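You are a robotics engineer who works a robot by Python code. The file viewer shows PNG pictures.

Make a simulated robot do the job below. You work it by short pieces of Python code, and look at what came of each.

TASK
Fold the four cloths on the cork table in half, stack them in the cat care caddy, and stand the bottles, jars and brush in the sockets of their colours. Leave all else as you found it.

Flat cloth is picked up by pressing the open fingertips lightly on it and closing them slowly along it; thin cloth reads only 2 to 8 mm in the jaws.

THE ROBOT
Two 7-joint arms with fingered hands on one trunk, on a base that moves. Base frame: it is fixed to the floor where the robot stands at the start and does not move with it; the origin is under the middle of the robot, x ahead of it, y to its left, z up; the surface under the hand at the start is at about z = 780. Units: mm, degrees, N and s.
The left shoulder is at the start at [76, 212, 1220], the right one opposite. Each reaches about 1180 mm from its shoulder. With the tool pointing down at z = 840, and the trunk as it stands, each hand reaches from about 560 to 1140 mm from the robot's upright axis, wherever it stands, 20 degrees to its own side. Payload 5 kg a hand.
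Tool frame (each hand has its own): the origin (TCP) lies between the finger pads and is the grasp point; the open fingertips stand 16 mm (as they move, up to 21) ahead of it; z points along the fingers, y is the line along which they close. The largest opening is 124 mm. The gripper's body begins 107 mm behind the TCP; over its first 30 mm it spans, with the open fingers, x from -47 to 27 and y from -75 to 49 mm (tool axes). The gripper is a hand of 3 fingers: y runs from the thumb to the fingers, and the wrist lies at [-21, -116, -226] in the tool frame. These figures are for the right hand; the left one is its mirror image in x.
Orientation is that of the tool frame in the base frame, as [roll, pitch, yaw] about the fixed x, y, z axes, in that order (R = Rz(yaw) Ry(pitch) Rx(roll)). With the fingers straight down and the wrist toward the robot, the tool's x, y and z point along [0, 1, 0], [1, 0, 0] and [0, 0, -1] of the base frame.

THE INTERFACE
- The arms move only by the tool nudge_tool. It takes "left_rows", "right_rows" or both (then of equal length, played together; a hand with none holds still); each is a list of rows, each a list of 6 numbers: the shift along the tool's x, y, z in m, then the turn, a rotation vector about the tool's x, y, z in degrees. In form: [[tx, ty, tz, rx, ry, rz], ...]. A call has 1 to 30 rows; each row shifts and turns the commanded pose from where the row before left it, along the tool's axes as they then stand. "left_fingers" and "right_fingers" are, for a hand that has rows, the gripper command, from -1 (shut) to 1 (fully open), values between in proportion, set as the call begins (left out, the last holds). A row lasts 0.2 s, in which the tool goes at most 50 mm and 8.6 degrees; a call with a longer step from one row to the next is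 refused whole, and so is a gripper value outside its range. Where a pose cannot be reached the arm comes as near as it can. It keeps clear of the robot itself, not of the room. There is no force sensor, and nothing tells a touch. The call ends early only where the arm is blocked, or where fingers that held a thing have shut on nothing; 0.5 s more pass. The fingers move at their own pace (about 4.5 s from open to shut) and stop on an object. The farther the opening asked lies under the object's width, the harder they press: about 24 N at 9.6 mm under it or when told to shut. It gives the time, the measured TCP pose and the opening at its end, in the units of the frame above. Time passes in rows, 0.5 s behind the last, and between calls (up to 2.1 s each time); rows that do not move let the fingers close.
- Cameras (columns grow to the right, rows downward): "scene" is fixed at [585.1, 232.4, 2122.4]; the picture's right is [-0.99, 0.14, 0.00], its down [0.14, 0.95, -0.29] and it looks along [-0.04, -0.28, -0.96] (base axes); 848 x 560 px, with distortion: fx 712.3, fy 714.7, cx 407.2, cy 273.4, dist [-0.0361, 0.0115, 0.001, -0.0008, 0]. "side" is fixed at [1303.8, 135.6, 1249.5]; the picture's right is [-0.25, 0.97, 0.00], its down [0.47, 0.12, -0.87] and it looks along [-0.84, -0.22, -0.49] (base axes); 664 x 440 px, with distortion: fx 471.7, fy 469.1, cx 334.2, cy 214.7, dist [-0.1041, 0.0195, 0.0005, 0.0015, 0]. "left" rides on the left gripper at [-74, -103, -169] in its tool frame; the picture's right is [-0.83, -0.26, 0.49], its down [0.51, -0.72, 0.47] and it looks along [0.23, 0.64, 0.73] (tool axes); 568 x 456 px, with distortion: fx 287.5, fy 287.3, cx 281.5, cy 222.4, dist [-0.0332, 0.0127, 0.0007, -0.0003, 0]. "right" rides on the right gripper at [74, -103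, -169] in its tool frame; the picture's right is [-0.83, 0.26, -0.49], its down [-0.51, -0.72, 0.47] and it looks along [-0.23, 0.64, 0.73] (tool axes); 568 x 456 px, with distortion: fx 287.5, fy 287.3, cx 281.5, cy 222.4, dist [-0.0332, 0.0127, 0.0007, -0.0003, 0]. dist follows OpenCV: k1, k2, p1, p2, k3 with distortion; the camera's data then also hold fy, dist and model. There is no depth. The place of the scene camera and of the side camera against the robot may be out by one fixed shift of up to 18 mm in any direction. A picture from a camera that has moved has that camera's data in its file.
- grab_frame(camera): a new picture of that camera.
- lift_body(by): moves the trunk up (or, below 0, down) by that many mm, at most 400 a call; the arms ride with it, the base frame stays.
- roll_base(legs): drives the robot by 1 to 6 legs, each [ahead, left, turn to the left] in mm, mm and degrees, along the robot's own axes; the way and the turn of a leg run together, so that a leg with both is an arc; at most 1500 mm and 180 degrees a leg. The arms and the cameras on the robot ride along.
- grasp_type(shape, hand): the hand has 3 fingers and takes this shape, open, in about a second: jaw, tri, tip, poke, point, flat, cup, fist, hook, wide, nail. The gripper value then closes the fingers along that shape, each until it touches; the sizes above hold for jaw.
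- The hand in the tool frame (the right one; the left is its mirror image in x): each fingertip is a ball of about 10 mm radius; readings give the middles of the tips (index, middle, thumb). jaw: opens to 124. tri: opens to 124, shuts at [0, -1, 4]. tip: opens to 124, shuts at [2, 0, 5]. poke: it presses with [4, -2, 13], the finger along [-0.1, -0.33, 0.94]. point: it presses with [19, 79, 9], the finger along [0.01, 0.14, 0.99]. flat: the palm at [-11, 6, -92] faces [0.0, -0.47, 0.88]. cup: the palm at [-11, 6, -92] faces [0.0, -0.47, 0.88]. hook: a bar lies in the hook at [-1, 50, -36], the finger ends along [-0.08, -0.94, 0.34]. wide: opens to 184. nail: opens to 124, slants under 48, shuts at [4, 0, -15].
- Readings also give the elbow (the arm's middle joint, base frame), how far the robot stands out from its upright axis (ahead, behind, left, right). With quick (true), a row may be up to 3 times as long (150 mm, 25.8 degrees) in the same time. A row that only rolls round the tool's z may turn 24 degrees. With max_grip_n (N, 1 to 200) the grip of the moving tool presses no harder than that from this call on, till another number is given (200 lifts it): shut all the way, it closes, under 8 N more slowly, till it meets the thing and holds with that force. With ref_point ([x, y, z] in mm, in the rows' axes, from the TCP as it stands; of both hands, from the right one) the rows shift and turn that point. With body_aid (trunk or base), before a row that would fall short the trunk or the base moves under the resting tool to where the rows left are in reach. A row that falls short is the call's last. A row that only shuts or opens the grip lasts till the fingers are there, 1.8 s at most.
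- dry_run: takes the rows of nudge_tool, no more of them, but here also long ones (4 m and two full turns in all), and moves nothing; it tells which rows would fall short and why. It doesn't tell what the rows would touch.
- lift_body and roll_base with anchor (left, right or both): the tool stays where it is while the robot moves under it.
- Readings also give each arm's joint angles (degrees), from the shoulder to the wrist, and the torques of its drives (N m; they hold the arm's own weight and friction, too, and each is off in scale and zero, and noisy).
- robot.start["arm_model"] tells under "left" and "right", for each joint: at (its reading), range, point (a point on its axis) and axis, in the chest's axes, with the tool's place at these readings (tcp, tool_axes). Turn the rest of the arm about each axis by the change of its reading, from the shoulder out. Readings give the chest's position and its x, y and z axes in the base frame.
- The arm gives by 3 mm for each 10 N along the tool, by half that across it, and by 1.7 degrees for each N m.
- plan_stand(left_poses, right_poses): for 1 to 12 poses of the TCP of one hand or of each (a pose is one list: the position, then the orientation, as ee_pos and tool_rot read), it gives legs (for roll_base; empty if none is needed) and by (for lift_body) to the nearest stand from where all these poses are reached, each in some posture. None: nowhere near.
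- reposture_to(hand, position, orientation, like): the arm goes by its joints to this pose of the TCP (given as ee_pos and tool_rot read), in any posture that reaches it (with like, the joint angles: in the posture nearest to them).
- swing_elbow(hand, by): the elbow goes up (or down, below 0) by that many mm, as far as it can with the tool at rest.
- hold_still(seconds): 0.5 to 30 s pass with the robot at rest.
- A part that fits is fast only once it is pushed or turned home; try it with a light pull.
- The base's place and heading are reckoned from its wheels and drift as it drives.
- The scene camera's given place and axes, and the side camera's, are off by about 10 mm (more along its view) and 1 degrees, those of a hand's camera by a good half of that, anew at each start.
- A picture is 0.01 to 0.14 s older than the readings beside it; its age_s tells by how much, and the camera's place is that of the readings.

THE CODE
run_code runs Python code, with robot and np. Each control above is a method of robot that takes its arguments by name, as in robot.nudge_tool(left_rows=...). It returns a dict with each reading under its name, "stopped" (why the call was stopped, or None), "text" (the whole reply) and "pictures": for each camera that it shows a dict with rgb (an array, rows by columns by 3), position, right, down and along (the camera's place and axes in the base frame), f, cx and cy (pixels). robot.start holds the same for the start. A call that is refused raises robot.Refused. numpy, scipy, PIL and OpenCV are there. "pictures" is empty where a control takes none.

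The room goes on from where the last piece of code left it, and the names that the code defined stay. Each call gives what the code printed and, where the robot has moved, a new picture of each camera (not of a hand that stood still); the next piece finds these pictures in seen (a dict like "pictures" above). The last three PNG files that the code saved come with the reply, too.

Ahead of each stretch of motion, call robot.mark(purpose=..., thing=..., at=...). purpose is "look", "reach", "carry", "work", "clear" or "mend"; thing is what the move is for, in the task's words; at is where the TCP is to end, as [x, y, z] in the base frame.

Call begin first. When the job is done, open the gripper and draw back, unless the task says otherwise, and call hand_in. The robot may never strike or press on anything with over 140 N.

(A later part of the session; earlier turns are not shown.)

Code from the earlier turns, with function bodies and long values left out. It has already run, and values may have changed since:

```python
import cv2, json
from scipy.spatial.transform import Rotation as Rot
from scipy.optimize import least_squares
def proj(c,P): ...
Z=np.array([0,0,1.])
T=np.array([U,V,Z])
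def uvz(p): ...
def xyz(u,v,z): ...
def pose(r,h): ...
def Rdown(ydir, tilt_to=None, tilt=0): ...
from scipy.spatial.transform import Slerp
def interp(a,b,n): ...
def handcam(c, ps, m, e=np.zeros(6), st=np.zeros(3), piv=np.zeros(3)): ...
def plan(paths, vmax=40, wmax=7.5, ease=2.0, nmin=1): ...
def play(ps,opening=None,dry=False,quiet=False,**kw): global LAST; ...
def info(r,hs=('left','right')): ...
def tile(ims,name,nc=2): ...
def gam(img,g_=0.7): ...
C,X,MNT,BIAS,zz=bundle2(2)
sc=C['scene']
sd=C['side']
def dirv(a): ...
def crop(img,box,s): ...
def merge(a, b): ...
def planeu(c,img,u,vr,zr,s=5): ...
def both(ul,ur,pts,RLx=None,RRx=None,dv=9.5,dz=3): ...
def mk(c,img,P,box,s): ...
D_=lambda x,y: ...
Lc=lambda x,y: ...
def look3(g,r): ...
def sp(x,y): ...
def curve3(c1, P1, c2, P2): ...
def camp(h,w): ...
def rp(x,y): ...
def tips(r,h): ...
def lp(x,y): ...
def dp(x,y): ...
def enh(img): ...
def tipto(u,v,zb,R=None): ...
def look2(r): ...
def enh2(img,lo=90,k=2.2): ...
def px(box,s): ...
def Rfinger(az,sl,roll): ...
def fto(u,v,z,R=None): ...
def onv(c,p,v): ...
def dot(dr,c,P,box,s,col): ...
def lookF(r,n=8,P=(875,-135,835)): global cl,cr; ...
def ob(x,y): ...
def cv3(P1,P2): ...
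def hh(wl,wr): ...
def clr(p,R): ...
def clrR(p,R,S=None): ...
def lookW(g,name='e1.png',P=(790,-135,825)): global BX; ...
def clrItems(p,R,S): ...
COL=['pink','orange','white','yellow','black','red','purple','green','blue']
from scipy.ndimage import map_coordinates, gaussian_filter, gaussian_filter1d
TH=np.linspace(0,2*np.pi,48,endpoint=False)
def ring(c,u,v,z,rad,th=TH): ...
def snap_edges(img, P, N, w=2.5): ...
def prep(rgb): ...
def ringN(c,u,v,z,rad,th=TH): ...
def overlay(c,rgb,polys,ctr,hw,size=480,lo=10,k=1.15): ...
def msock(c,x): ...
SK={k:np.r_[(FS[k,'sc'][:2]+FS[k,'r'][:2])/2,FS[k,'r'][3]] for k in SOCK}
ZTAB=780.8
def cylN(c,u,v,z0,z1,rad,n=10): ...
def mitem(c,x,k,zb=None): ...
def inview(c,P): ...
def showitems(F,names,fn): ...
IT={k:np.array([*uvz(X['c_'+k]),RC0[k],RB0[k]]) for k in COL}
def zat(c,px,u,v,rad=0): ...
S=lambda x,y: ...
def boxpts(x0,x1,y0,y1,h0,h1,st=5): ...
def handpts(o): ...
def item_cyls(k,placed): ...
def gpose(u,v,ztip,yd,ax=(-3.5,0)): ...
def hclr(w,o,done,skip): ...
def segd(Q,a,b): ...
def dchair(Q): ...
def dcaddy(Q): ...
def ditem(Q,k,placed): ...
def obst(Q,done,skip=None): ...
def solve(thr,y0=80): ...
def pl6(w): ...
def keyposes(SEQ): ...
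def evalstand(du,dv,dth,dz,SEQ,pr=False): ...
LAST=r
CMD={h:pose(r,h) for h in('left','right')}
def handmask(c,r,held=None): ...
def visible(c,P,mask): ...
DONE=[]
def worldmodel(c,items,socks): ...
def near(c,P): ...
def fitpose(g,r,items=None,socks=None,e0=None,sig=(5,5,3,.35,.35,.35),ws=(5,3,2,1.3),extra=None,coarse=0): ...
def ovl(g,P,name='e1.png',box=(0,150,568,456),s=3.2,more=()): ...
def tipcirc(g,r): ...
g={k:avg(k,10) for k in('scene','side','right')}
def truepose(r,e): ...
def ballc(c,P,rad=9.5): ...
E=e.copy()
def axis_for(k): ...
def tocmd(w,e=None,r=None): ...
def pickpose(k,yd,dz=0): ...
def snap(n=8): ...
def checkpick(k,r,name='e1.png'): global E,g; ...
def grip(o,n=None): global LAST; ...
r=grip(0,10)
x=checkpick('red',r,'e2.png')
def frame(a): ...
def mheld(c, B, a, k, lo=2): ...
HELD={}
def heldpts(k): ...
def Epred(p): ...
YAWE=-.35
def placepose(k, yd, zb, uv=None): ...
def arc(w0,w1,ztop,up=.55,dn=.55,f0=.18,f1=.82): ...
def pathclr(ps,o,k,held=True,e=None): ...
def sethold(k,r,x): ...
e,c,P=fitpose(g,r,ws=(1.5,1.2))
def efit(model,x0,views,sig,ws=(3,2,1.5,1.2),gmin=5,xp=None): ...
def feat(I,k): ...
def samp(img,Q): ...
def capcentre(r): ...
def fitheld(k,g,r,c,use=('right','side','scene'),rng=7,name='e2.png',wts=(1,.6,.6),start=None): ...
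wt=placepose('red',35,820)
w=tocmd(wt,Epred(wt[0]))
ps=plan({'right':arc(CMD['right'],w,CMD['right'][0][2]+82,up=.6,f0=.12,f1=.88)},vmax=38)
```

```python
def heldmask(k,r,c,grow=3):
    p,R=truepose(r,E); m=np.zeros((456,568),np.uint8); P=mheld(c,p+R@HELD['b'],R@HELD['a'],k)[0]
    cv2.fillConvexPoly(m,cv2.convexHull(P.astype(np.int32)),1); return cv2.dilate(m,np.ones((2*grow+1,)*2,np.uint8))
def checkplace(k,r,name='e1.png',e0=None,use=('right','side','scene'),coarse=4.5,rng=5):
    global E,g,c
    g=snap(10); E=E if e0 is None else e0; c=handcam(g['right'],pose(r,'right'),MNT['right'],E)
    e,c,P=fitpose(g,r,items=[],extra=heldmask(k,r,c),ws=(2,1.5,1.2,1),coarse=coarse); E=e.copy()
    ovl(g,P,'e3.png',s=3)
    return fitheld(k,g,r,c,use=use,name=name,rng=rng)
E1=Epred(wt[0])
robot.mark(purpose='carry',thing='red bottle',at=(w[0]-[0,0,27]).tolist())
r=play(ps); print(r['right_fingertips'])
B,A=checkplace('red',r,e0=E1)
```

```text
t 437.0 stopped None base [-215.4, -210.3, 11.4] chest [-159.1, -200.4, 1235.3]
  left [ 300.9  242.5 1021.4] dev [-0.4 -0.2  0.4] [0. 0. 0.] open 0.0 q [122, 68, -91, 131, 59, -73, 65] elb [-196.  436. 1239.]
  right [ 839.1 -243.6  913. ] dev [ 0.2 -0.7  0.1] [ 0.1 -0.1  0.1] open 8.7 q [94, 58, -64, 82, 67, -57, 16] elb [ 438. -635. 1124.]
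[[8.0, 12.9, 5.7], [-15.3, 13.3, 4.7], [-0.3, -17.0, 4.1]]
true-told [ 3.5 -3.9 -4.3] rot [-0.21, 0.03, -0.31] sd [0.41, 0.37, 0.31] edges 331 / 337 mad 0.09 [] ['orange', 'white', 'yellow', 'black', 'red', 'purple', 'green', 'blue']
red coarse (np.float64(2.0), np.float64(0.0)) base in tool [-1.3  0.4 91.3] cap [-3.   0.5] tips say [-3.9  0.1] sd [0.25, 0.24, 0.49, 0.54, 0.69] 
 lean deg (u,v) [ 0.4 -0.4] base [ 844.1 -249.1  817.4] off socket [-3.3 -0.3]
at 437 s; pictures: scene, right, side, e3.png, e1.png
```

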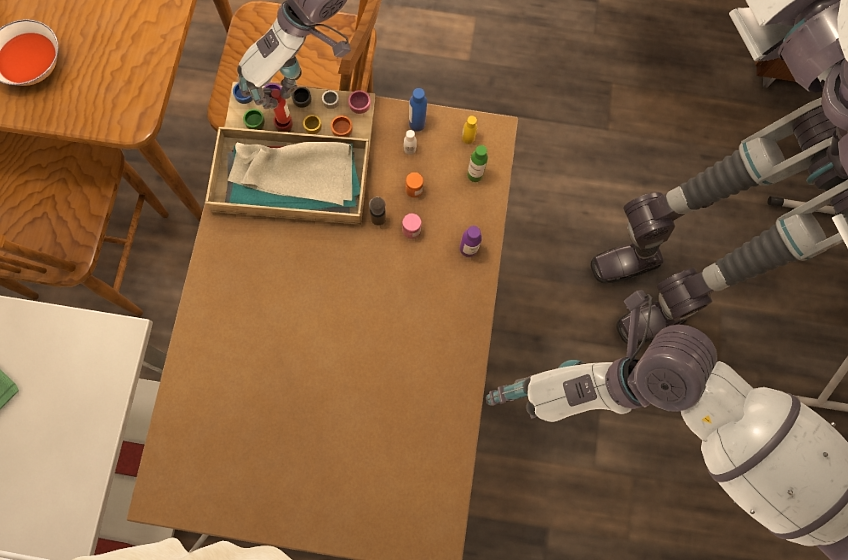

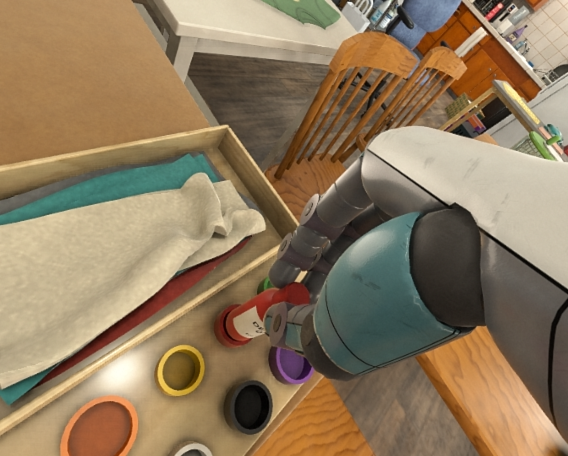

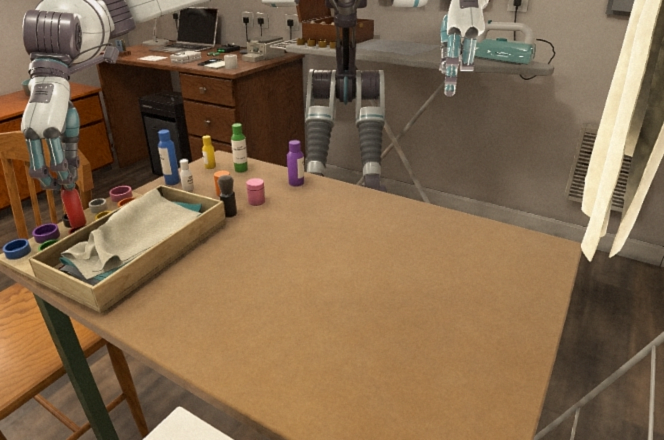

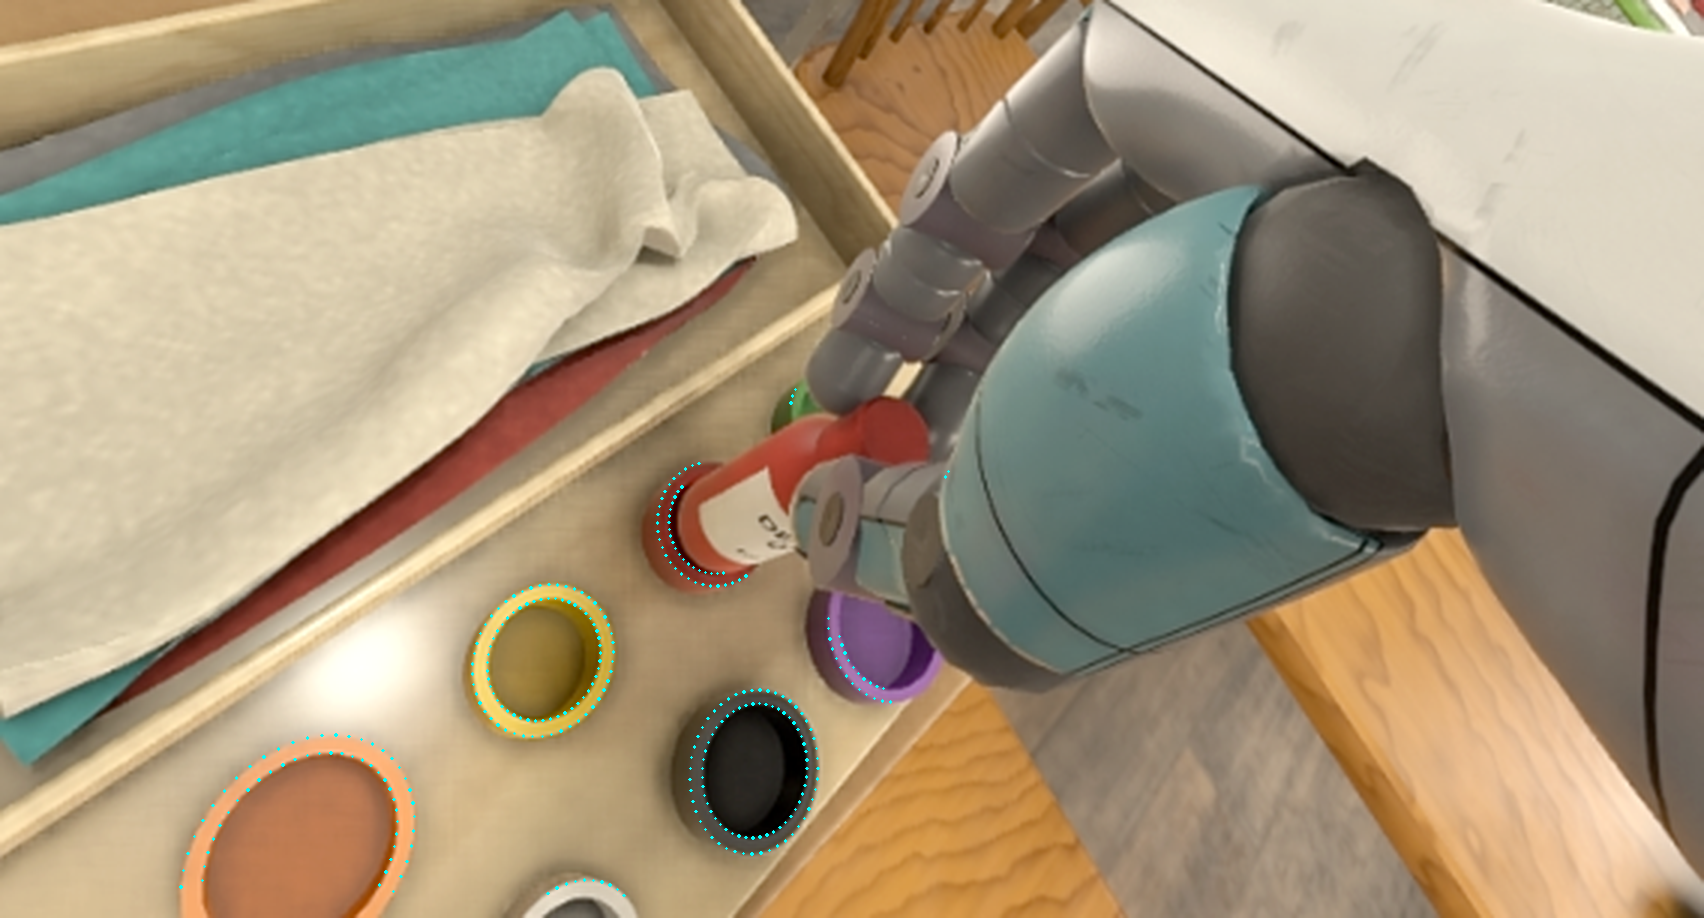

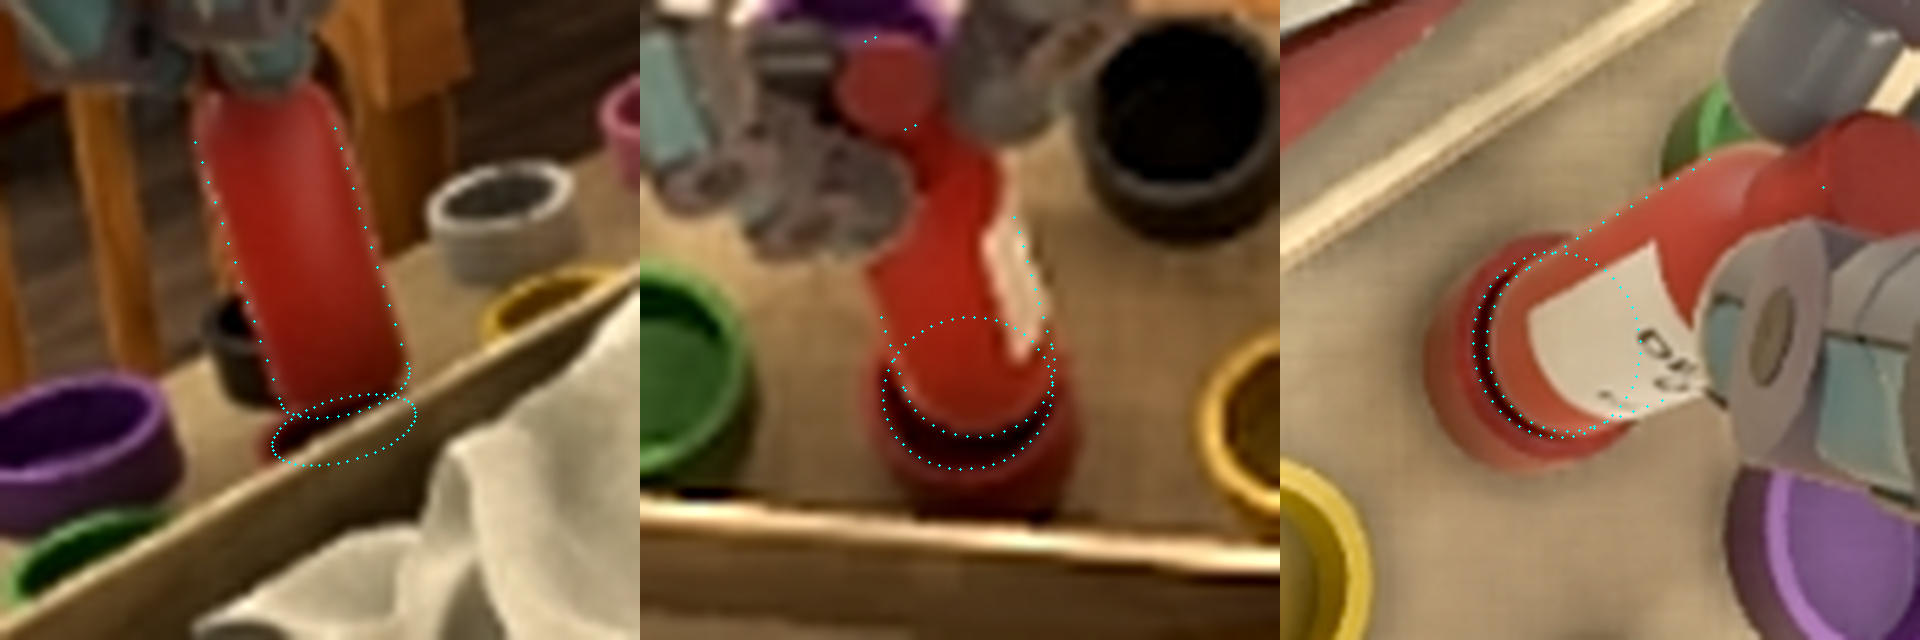

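```python
def basestep(k,B,zb,A=None,fr=1.):
    # command pose that takes the base from B to the socket axis at height zb (optionally righting the lean)
    p,R=CMD['right']; d=xyz(*SK[k][:2],zb)-B; M=np.eye(3) if A is None else Rot.from_rotvec(np.cross(A,Z)*fr).as_matrix(); off=R@HELD['b']
    return (p+off+d-M@off,M@R)
w=basestep('red',B,810.5,A); w_a=(w[0]+[0,0,3],w[1])
r=play({'right':[w_a,w]})
B,A=checkplace('red',r,coarse=0,rng=2)
```

```text
t 437.8 stopped None base [-215.3, -210.3, 11.4] chest [-158.7, -200.5, 1233.9]
  left [ 301.   242.5 1021.4] dev [-0.3 -0.2  0.4] [0.  0.1 0. ] open 0.0 q [122, 68, -91, 131, 60, -73, 65] elb [-196.  436. 1238.]
  right [ 841.4 -242.3  906.3] dev [-0.1 -0.3  0.4] [-0.  -0.1  0.1] open 9.5 q [94, 58, -65, 81, 66, -56, 16] elb [ 438. -634. 1125.]
true-told [ 3.7 -3.6 -4.4] rot [-0.42, 0.11, -0.34] sd [0.44, 0.35, 0.36] edges 286 / 291 mad 0.09 [] ['orange', 'white', 'yellow', 'black', 'red', 'purple', 'green', 'blue']
red coarse (np.float64(0.0), np.float64(-1.0)) base in tool [-1.2 -0.9 90.6] cap [-3.4  0.2] tips say [-3.9 -0.3] sd [0.24, 0.23, 0.49, 0.51, 0.67] 
 lean deg (u,v) [0.8 0.3] base [ 846.2 -249.2  811.3] off socket [-1.2 -0.4]
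at 438 s; pictures: scene, right, side, e3.png, e1.png
```

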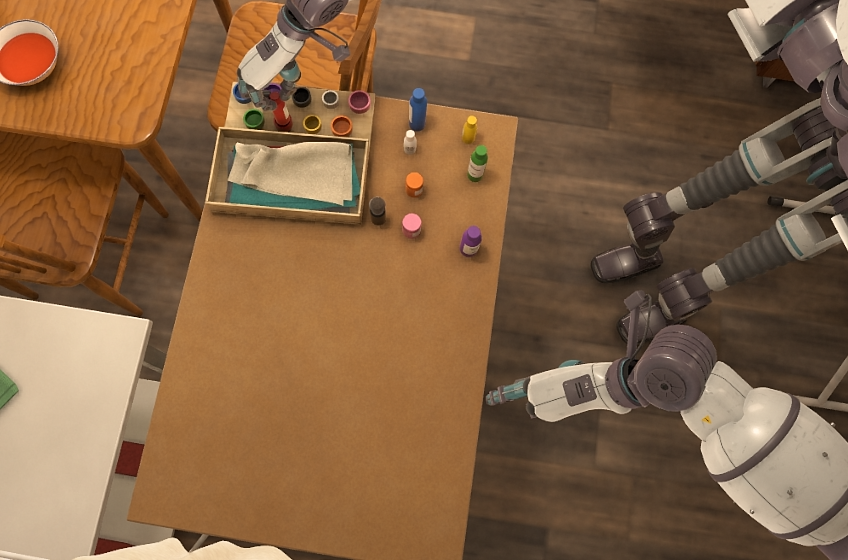

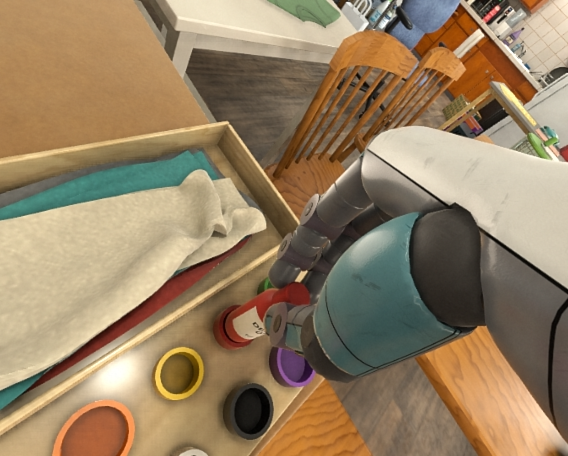

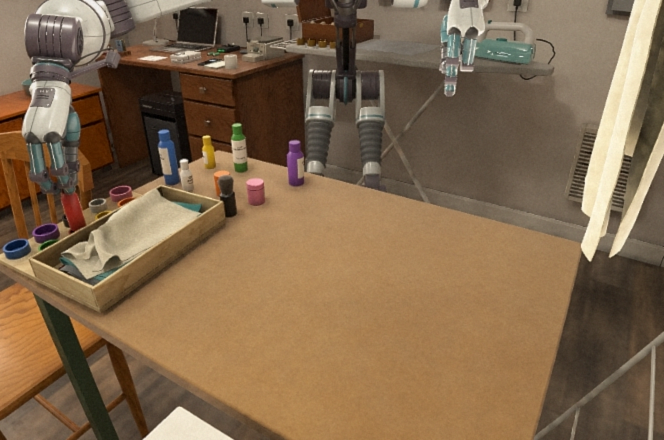

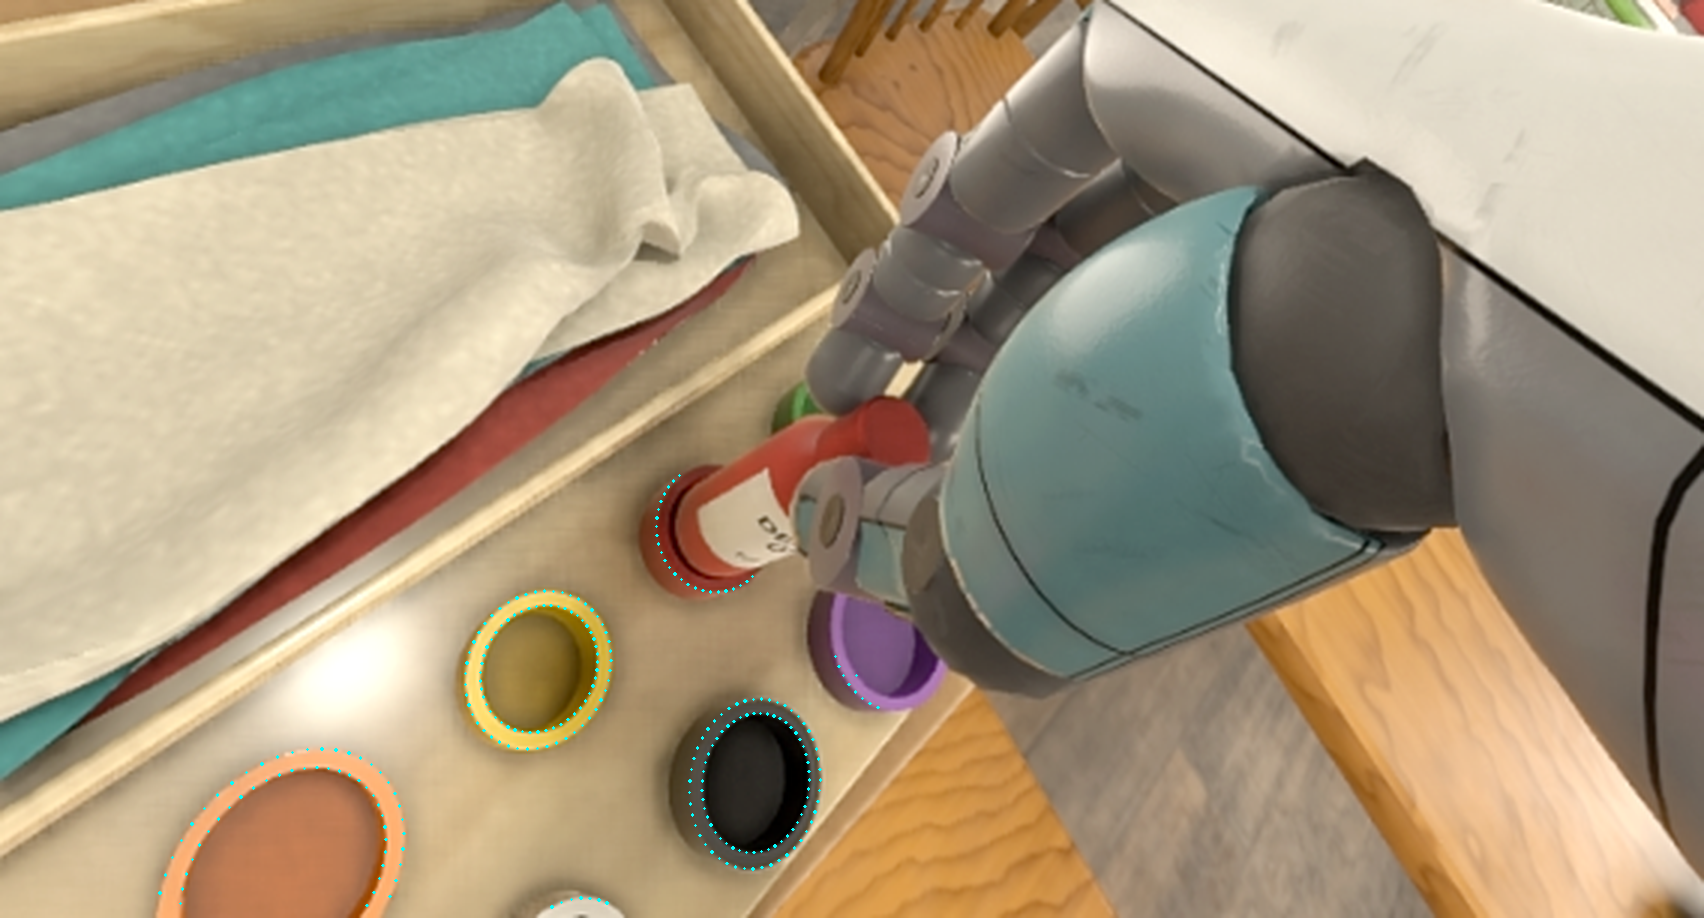

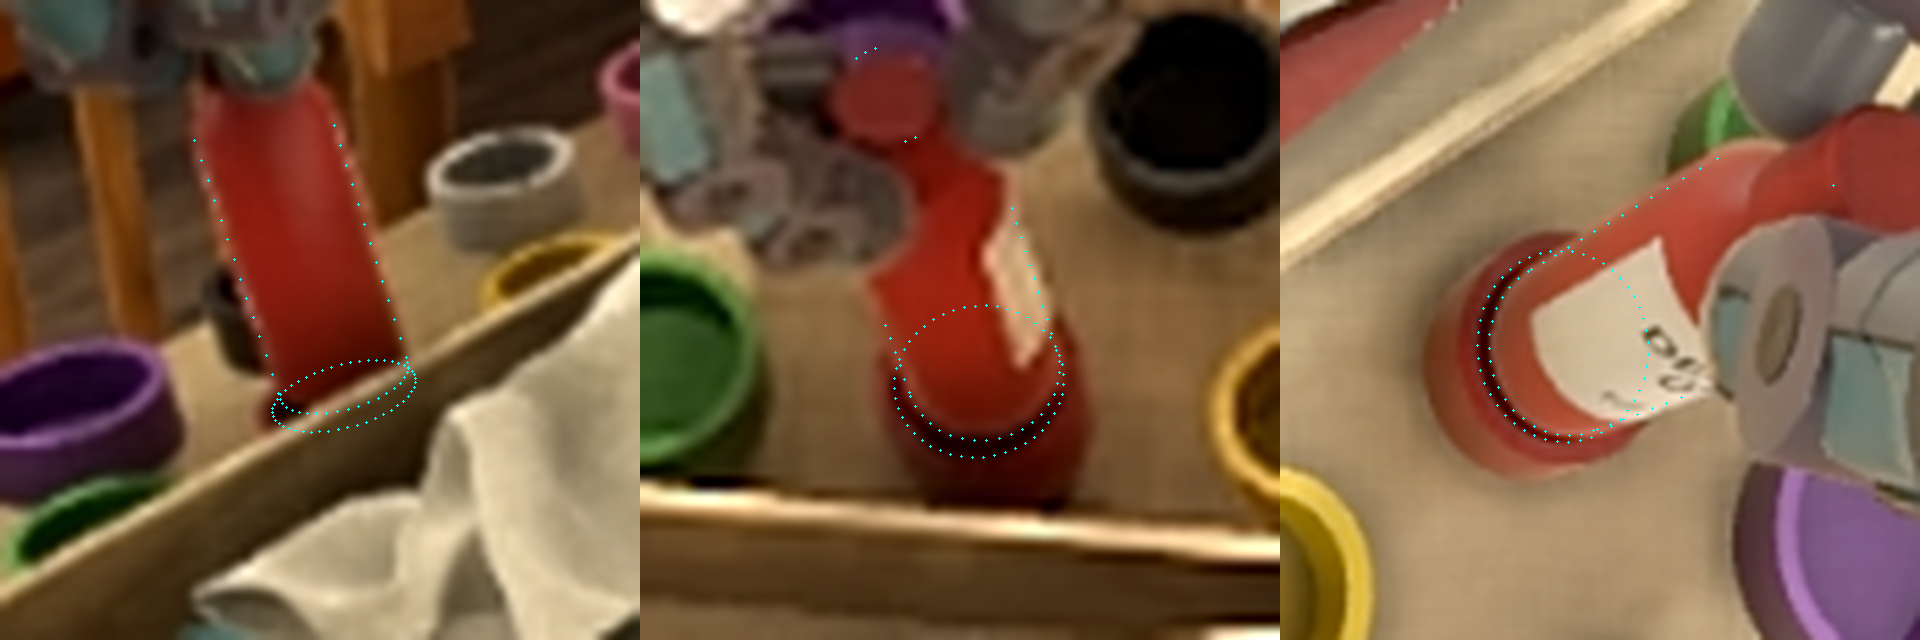

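```python
def insert(k,B,A=None,zb=793.0,zmid=811.,v=6):
    w=basestep(k,B,zb,A); ws=[]
    z0=uvz(B)[2]
    if z0>zmid+1: ws.append((w[0]+[0,0,(z0+zmid)/2-zb],w[1]))
    z=min(zmid,z0); n=int(np.ceil((z-zb)/v))
    ws+=[(w[0]+[0,0,h],w[1]) for h in np.linspace(z-zb,0,n+1)]
    return {'right':ws}
Bq=B+xyz(.45,.1,0)
ps=insert('red',Bq,zmid=810.5)
r=play(ps); info(r,['right'])
B,A=checkplace('red',r,coarse=0,rng=1)
```

```text
t 439.0 stopped None base [-215.3, -210.3, 11.4] chest [-158.7, -200.4, 1233.9]
  left [ 301.   242.5 1021.2] dev [-0.4 -0.2  0.2] [0. 0. 0.] open 0.0 q [122, 68, -91, 131, 60, -73, 65] elb [-196.  436. 1238.]
  right [ 842.6 -242.2  887.8] dev [ 0.4 -0.6  0.2] [ 0.1 -0.1  0.1] open 9.5 q [93, 58, -66, 81, 66, -55, 16] elb [ 438. -631. 1117.]
  right cmd z 887.6 dev [ 0.4 -0.6  0.2] rot [ 0.1 -0.1  0.1] op 9.5 [[8.0, 12.9, 5.7], [-15.3, 13.3, 4.7], [0.0, -17.7, 3.1]] [34.77, 11.89, 17.2, 5.8, -0.23, 1.28, 0.21]
true-told [ 3.5 -3.8 -4.2] rot [-0.46, 0.06, -0.34] sd [0.39, 0.28, 0.38] edges 248 / 254 mad 0.08 [] ['orange', 'white', 'yellow', 'black', 'red', 'purple', 'green', 'blue']
red coarse (np.float64(1.0), np.float64(-1.0)) base in tool [-0.1 -0.7 91.2] cap [-3.4  0.4] tips say [-3.9 -0.3] sd [0.38, 0.42, 0.64, 0.52, 0.67] 
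 lean deg (u,v) [ 1.1 -0.2] base [ 846.7 -248.4  792.4] off socket [-0.6  0.4]
at 439 s; pictures: scene, right, side, e3.png, e1.png
```

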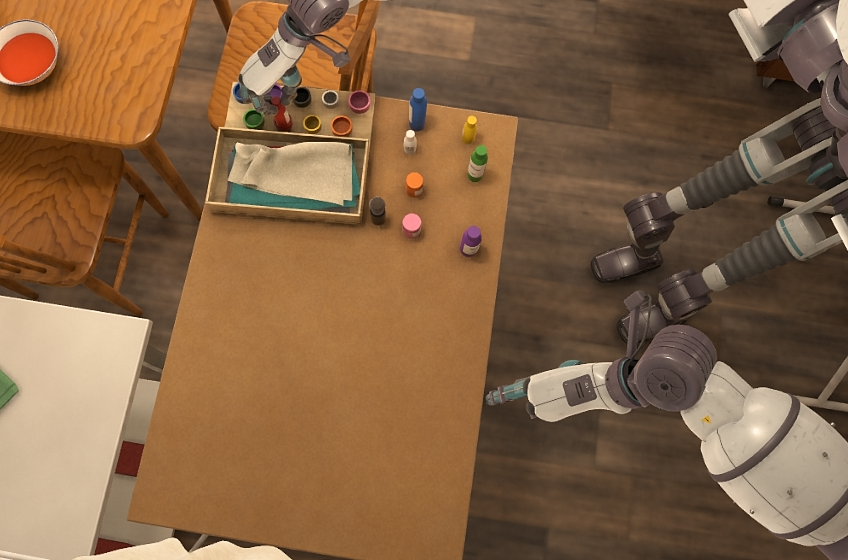

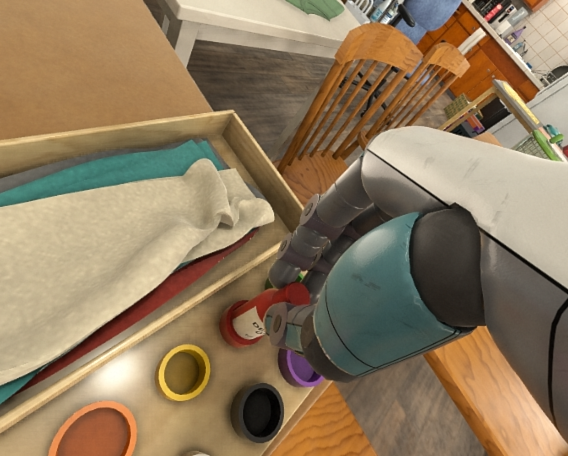

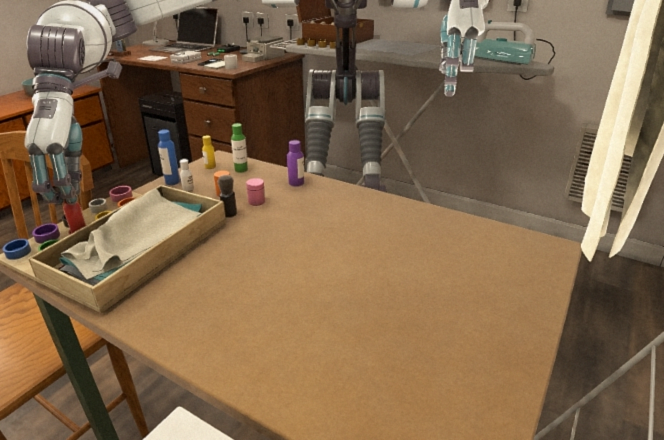

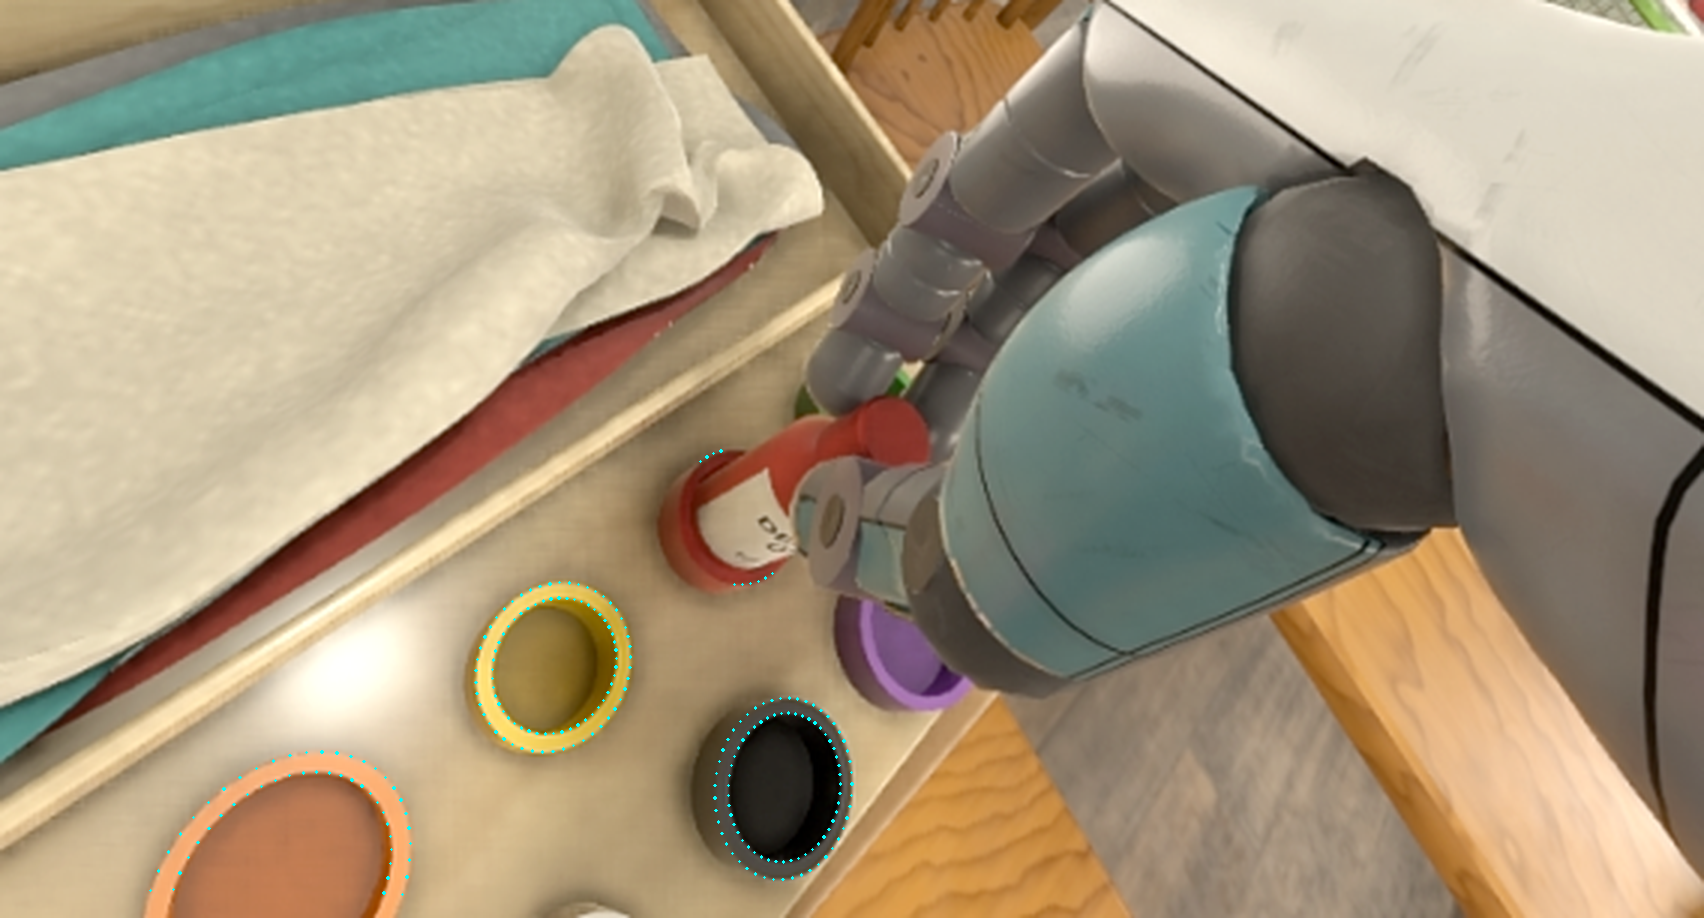

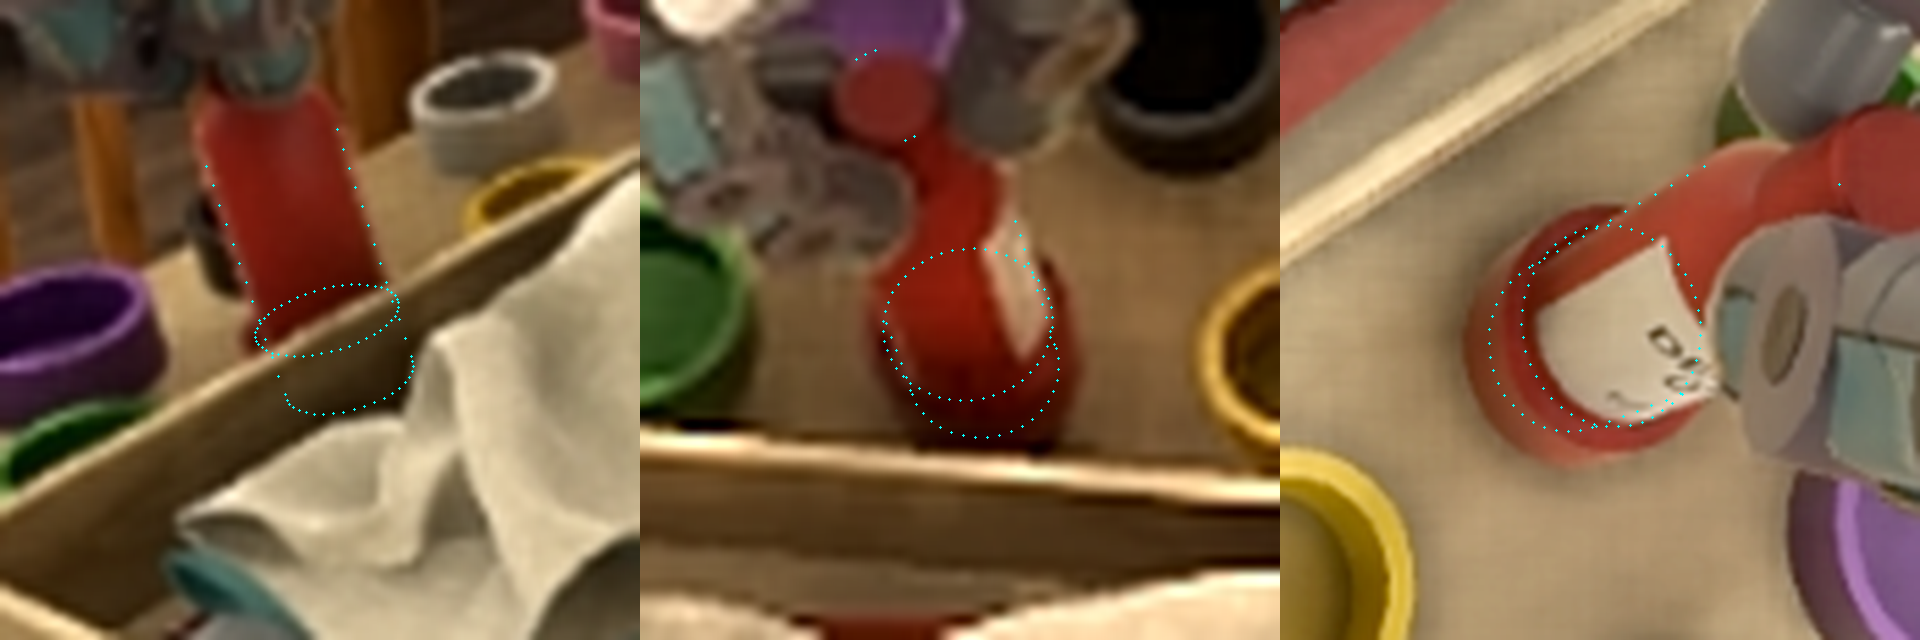

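```python
ES=[(np.array([473.,-124]),np.r_[xyz(7.3,-1.7,-1.6),T.T@np.array([.17,-.01,-.32])]),(np.array([845.,-246]),E.copy())]
def Eat(p):
    q=uvz(p)[:2]; Pm=np.array([a for a,_ in ES]); Em=np.array([b for _,b in ES])
    K=lambda a,b:np.exp(-((a[:,None]-b[None])**2).sum(-1)/2/300**2); mu=Em.mean(0)
    return mu+(K(q[None],Pm)@np.linalg.solve(K(Pm,Pm)+.03*np.eye(len(Pm)),Em-mu))[0]
def logE(): ES.append((uvz(pose(LAST,'right')[0])[:2],E.copy()))
def topick(k,yd,ztop,up=.8,dn=.8,f0=.12,f1=.88,vmax=42):
    wt=pickpose(k,yd); w=tocmd(wt,Eat(wt[0])); ws=arc(CMD['right'],w,ztop,up,dn,f0,f1); ws.insert(-1,(w[0]+[0,0,14],w[1]))
    return plan({'right':ws},vmax=vmax,ease=2.5),w,Eat(wt[0])
def pathclr(ps,o,k=None,held=True,e=None):
    hp=[handpts(a) for a in np.broadcast_to(o,len(ps['right']))]; out=[]
    for i,(p,R) in enumerate(ps['right']):
        p=p+Eat(p)[:3]; a=obst((p+hp[i]@R.T)@T.T,DONE,k if held else None); b=obst((p+heldpts(k)@R.T)@T.T,DONE,k) if held else (999,'')
        m=min(a,b); out.append('%d%s%s'%(m[0],'' if m is a else '*',m[1][:2]))
    print(len(out),' '.join(out))
def ramp(o0,o1,ps): return np.clip(o0+np.sign(o1-o0)*5.5*np.arange(1,len(ps['right'])+1),min(o0,o1),max(o0,o1))
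DONE.append('red')
ps,w,E1=topick('pink',48,922); pathclr(ps,ramp(24,50,ps),held=False); print(uvz(w[0]),play(ps,dry=True))
```

```text
14 6re 15re 19re 47re 61ca 61ca 64ca 43bl 42bl 41bl 30bl 17pi 8pi 8pi
dry 14 every row is in reach
[545.3 -66.4 828.3] True
at 439 s; pictures: scene, side
```

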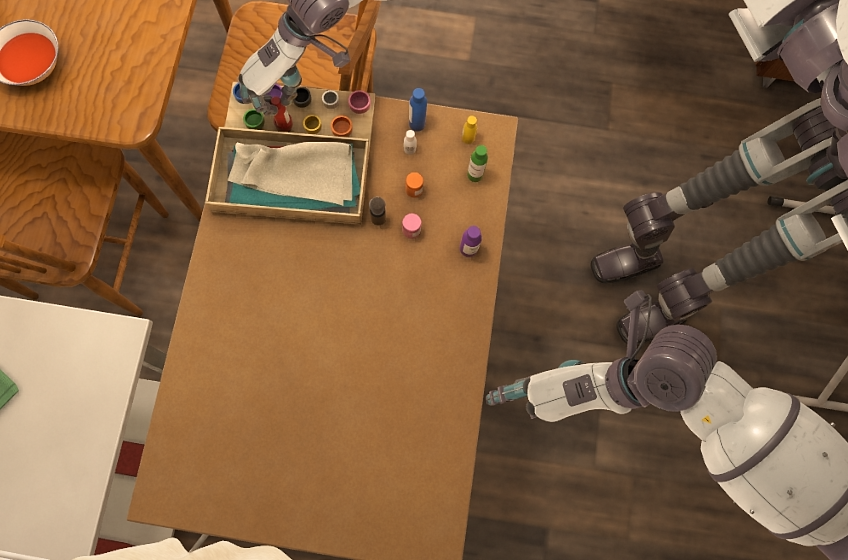

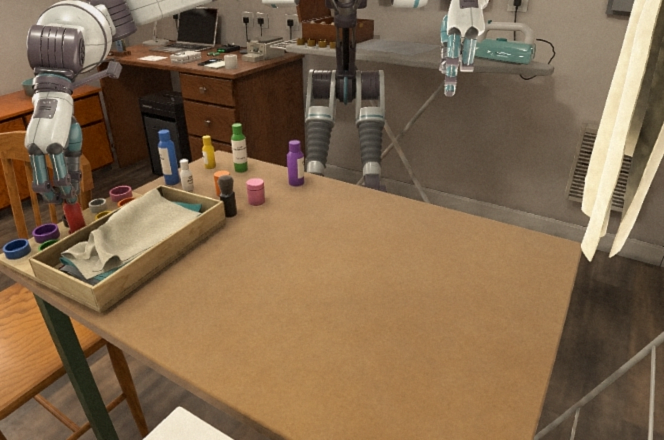

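```python
def plan2(ws,vmax=42,wmax=7.5,a0=(10,.5),a1=(6,.36)):
    D=plan({'right':ws},vmax=1.,wmax=wmax/vmax,ease=1e-3)['right']; D=[CMD['right']]+D; n=len(D)-1; s=[0.]
    while s[-1]<n: s.append(s[-1]+min(vmax,a0[0]+a0[1]*s[-1],a1[0]+a1[1]*(n-s[-1])))
    s=np.array(s[1:])*n/s[-1]; return {'right':[D[int(round(a))] for a in s]}
def lagged(ps,tau=.18):
    p,R=CMD['right']; prev=(p,R); out=[]
    for w in ps['right']+[ps['right'][-1]]*2:
        for j,(a,b) in enumerate(interp(prev,w,4)):
            f=1-np.exp(-.05/tau); p=p+(a-p)*f; R=Rot.from_rotvec(Rot.from_matrix(b@R.T).as_rotvec()*f).as_matrix()@R
            if j%2: out.append((p,R))
        prev=w
    return {'right':out}
def pathclr(ps,o,k=None,held=True):
    o0,o1=(o,o) if np.isscalar(o) else o
    for nm,q,st in(('cmd',ps,5.),('lag',lagged(ps),2.5)):
        out=[]
        for i,(p,R) in enumerate(q['right']):
            oo=np.clip(o0+np.sign(o1-o0)*st*i,min(o0,o1),max(o0,o1)); p=p+Eat(p)[:3]
            a=obst((p+handpts(oo)@R.T)@T.T,DONE,k if held else None); b=obst((p+heldpts(k)@R.T)@T.T,DONE,k) if held else (999,'')
            m=min(a,b); out.append('%d%s%s'%(m[0],'' if m is a else '*',m[1][:3]))
        print(nm,len(out),' '.join(out))
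def topick(k,yd,ztop,up=.8,dn=.7,f0=.1,f1=.9,vmax=42):
    wt=pickpose(k,yd); w=tocmd(wt,Eat(wt[0])); return plan2(arc(CMD['right'],w,ztop,up,dn,f0,f1),vmax),w,Eat(wt[0])
ps,w,E1=topick('pink',48,925); pathclr(ps,(24,50),held=False); print(uvz(w[0]))
```

```text
cmd 16 4red 9red 18red 24red 56red 64cad 64cad 56bla 45bla 46bla 36bla 23bla 15pin 8pin 8pin 8pin
lag 36 4red 5red 6red 7red 10red 12red 15red 16red 20red 32red 47red 63cad 64cad 64cad 64cad 64cad 64bla 52bla 45bla 45bla 43bla 40bla 32bla 22bla 17bla 17bla 16bla 15pin 9pin 8pin 8pin 8pin 8pin 8pin 8pin 8pin
[545.3 -66.4 828.3]
at 439 s; pictures: none, as the robot has not moved
```

```python
robot.mark(purpose='clear',thing='red bottle',at=(CMD['right'][0]+[0,0,30]).tolist())
r=grip(25)
robot.mark(purpose='reach',thing='pink jar',at=w[0].tolist())
r=play(ps,opening=49); E=E1.copy()
x=checkpick('pink',r); logE()
```

```text
t 440.5 None opening 23.9 [[8.5, 22.0, 4.8], [-15.9, 22.4, 4.4], [0.4, -23.2, 4.2]] dev [ 0.3 -0.5  0.5]
t 444.2 stopped None base [-215.3, -210.3, 11.4] chest [-159.0, -200.4, 1234.4]
  left [ 300.8  242.6 1021.3] dev [-0.5 -0.1  0.3] [0. 0. 0.] open 0.0 q [122, 68, -91, 131, 60, -73, 65] elb [-196.  436. 1238.]
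  right [545.5 -66.1 828.9] dev [0.2 0.3 0.6] [-0.2 -0.1 -0.1] open 46.0 q [85, 53, -72, 116, 43, -62, 46] elb [ 432. -607. 1064.]
true-told [ 7.4 -2.4 -3.3] rot [-0.01, 0.02, -0.45] sd [0.05, 0.06, 0.2] edges 251 / 276 mad 0.31 ['pink', 'orange', 'black', 'purple'] ['orange', 'yellow', 'black', 'purple', 'green', 'blue']
pink seen at [555.8 -69.8] model [555.7 -70.7] sd [0.2 0.1] axis in tool [-3.   0.9  3.6] want [-3.6  0.9] 4.5 tilt [0.003, 0.001]
at 444 s; pictures: scene, right, side, e1.png
```

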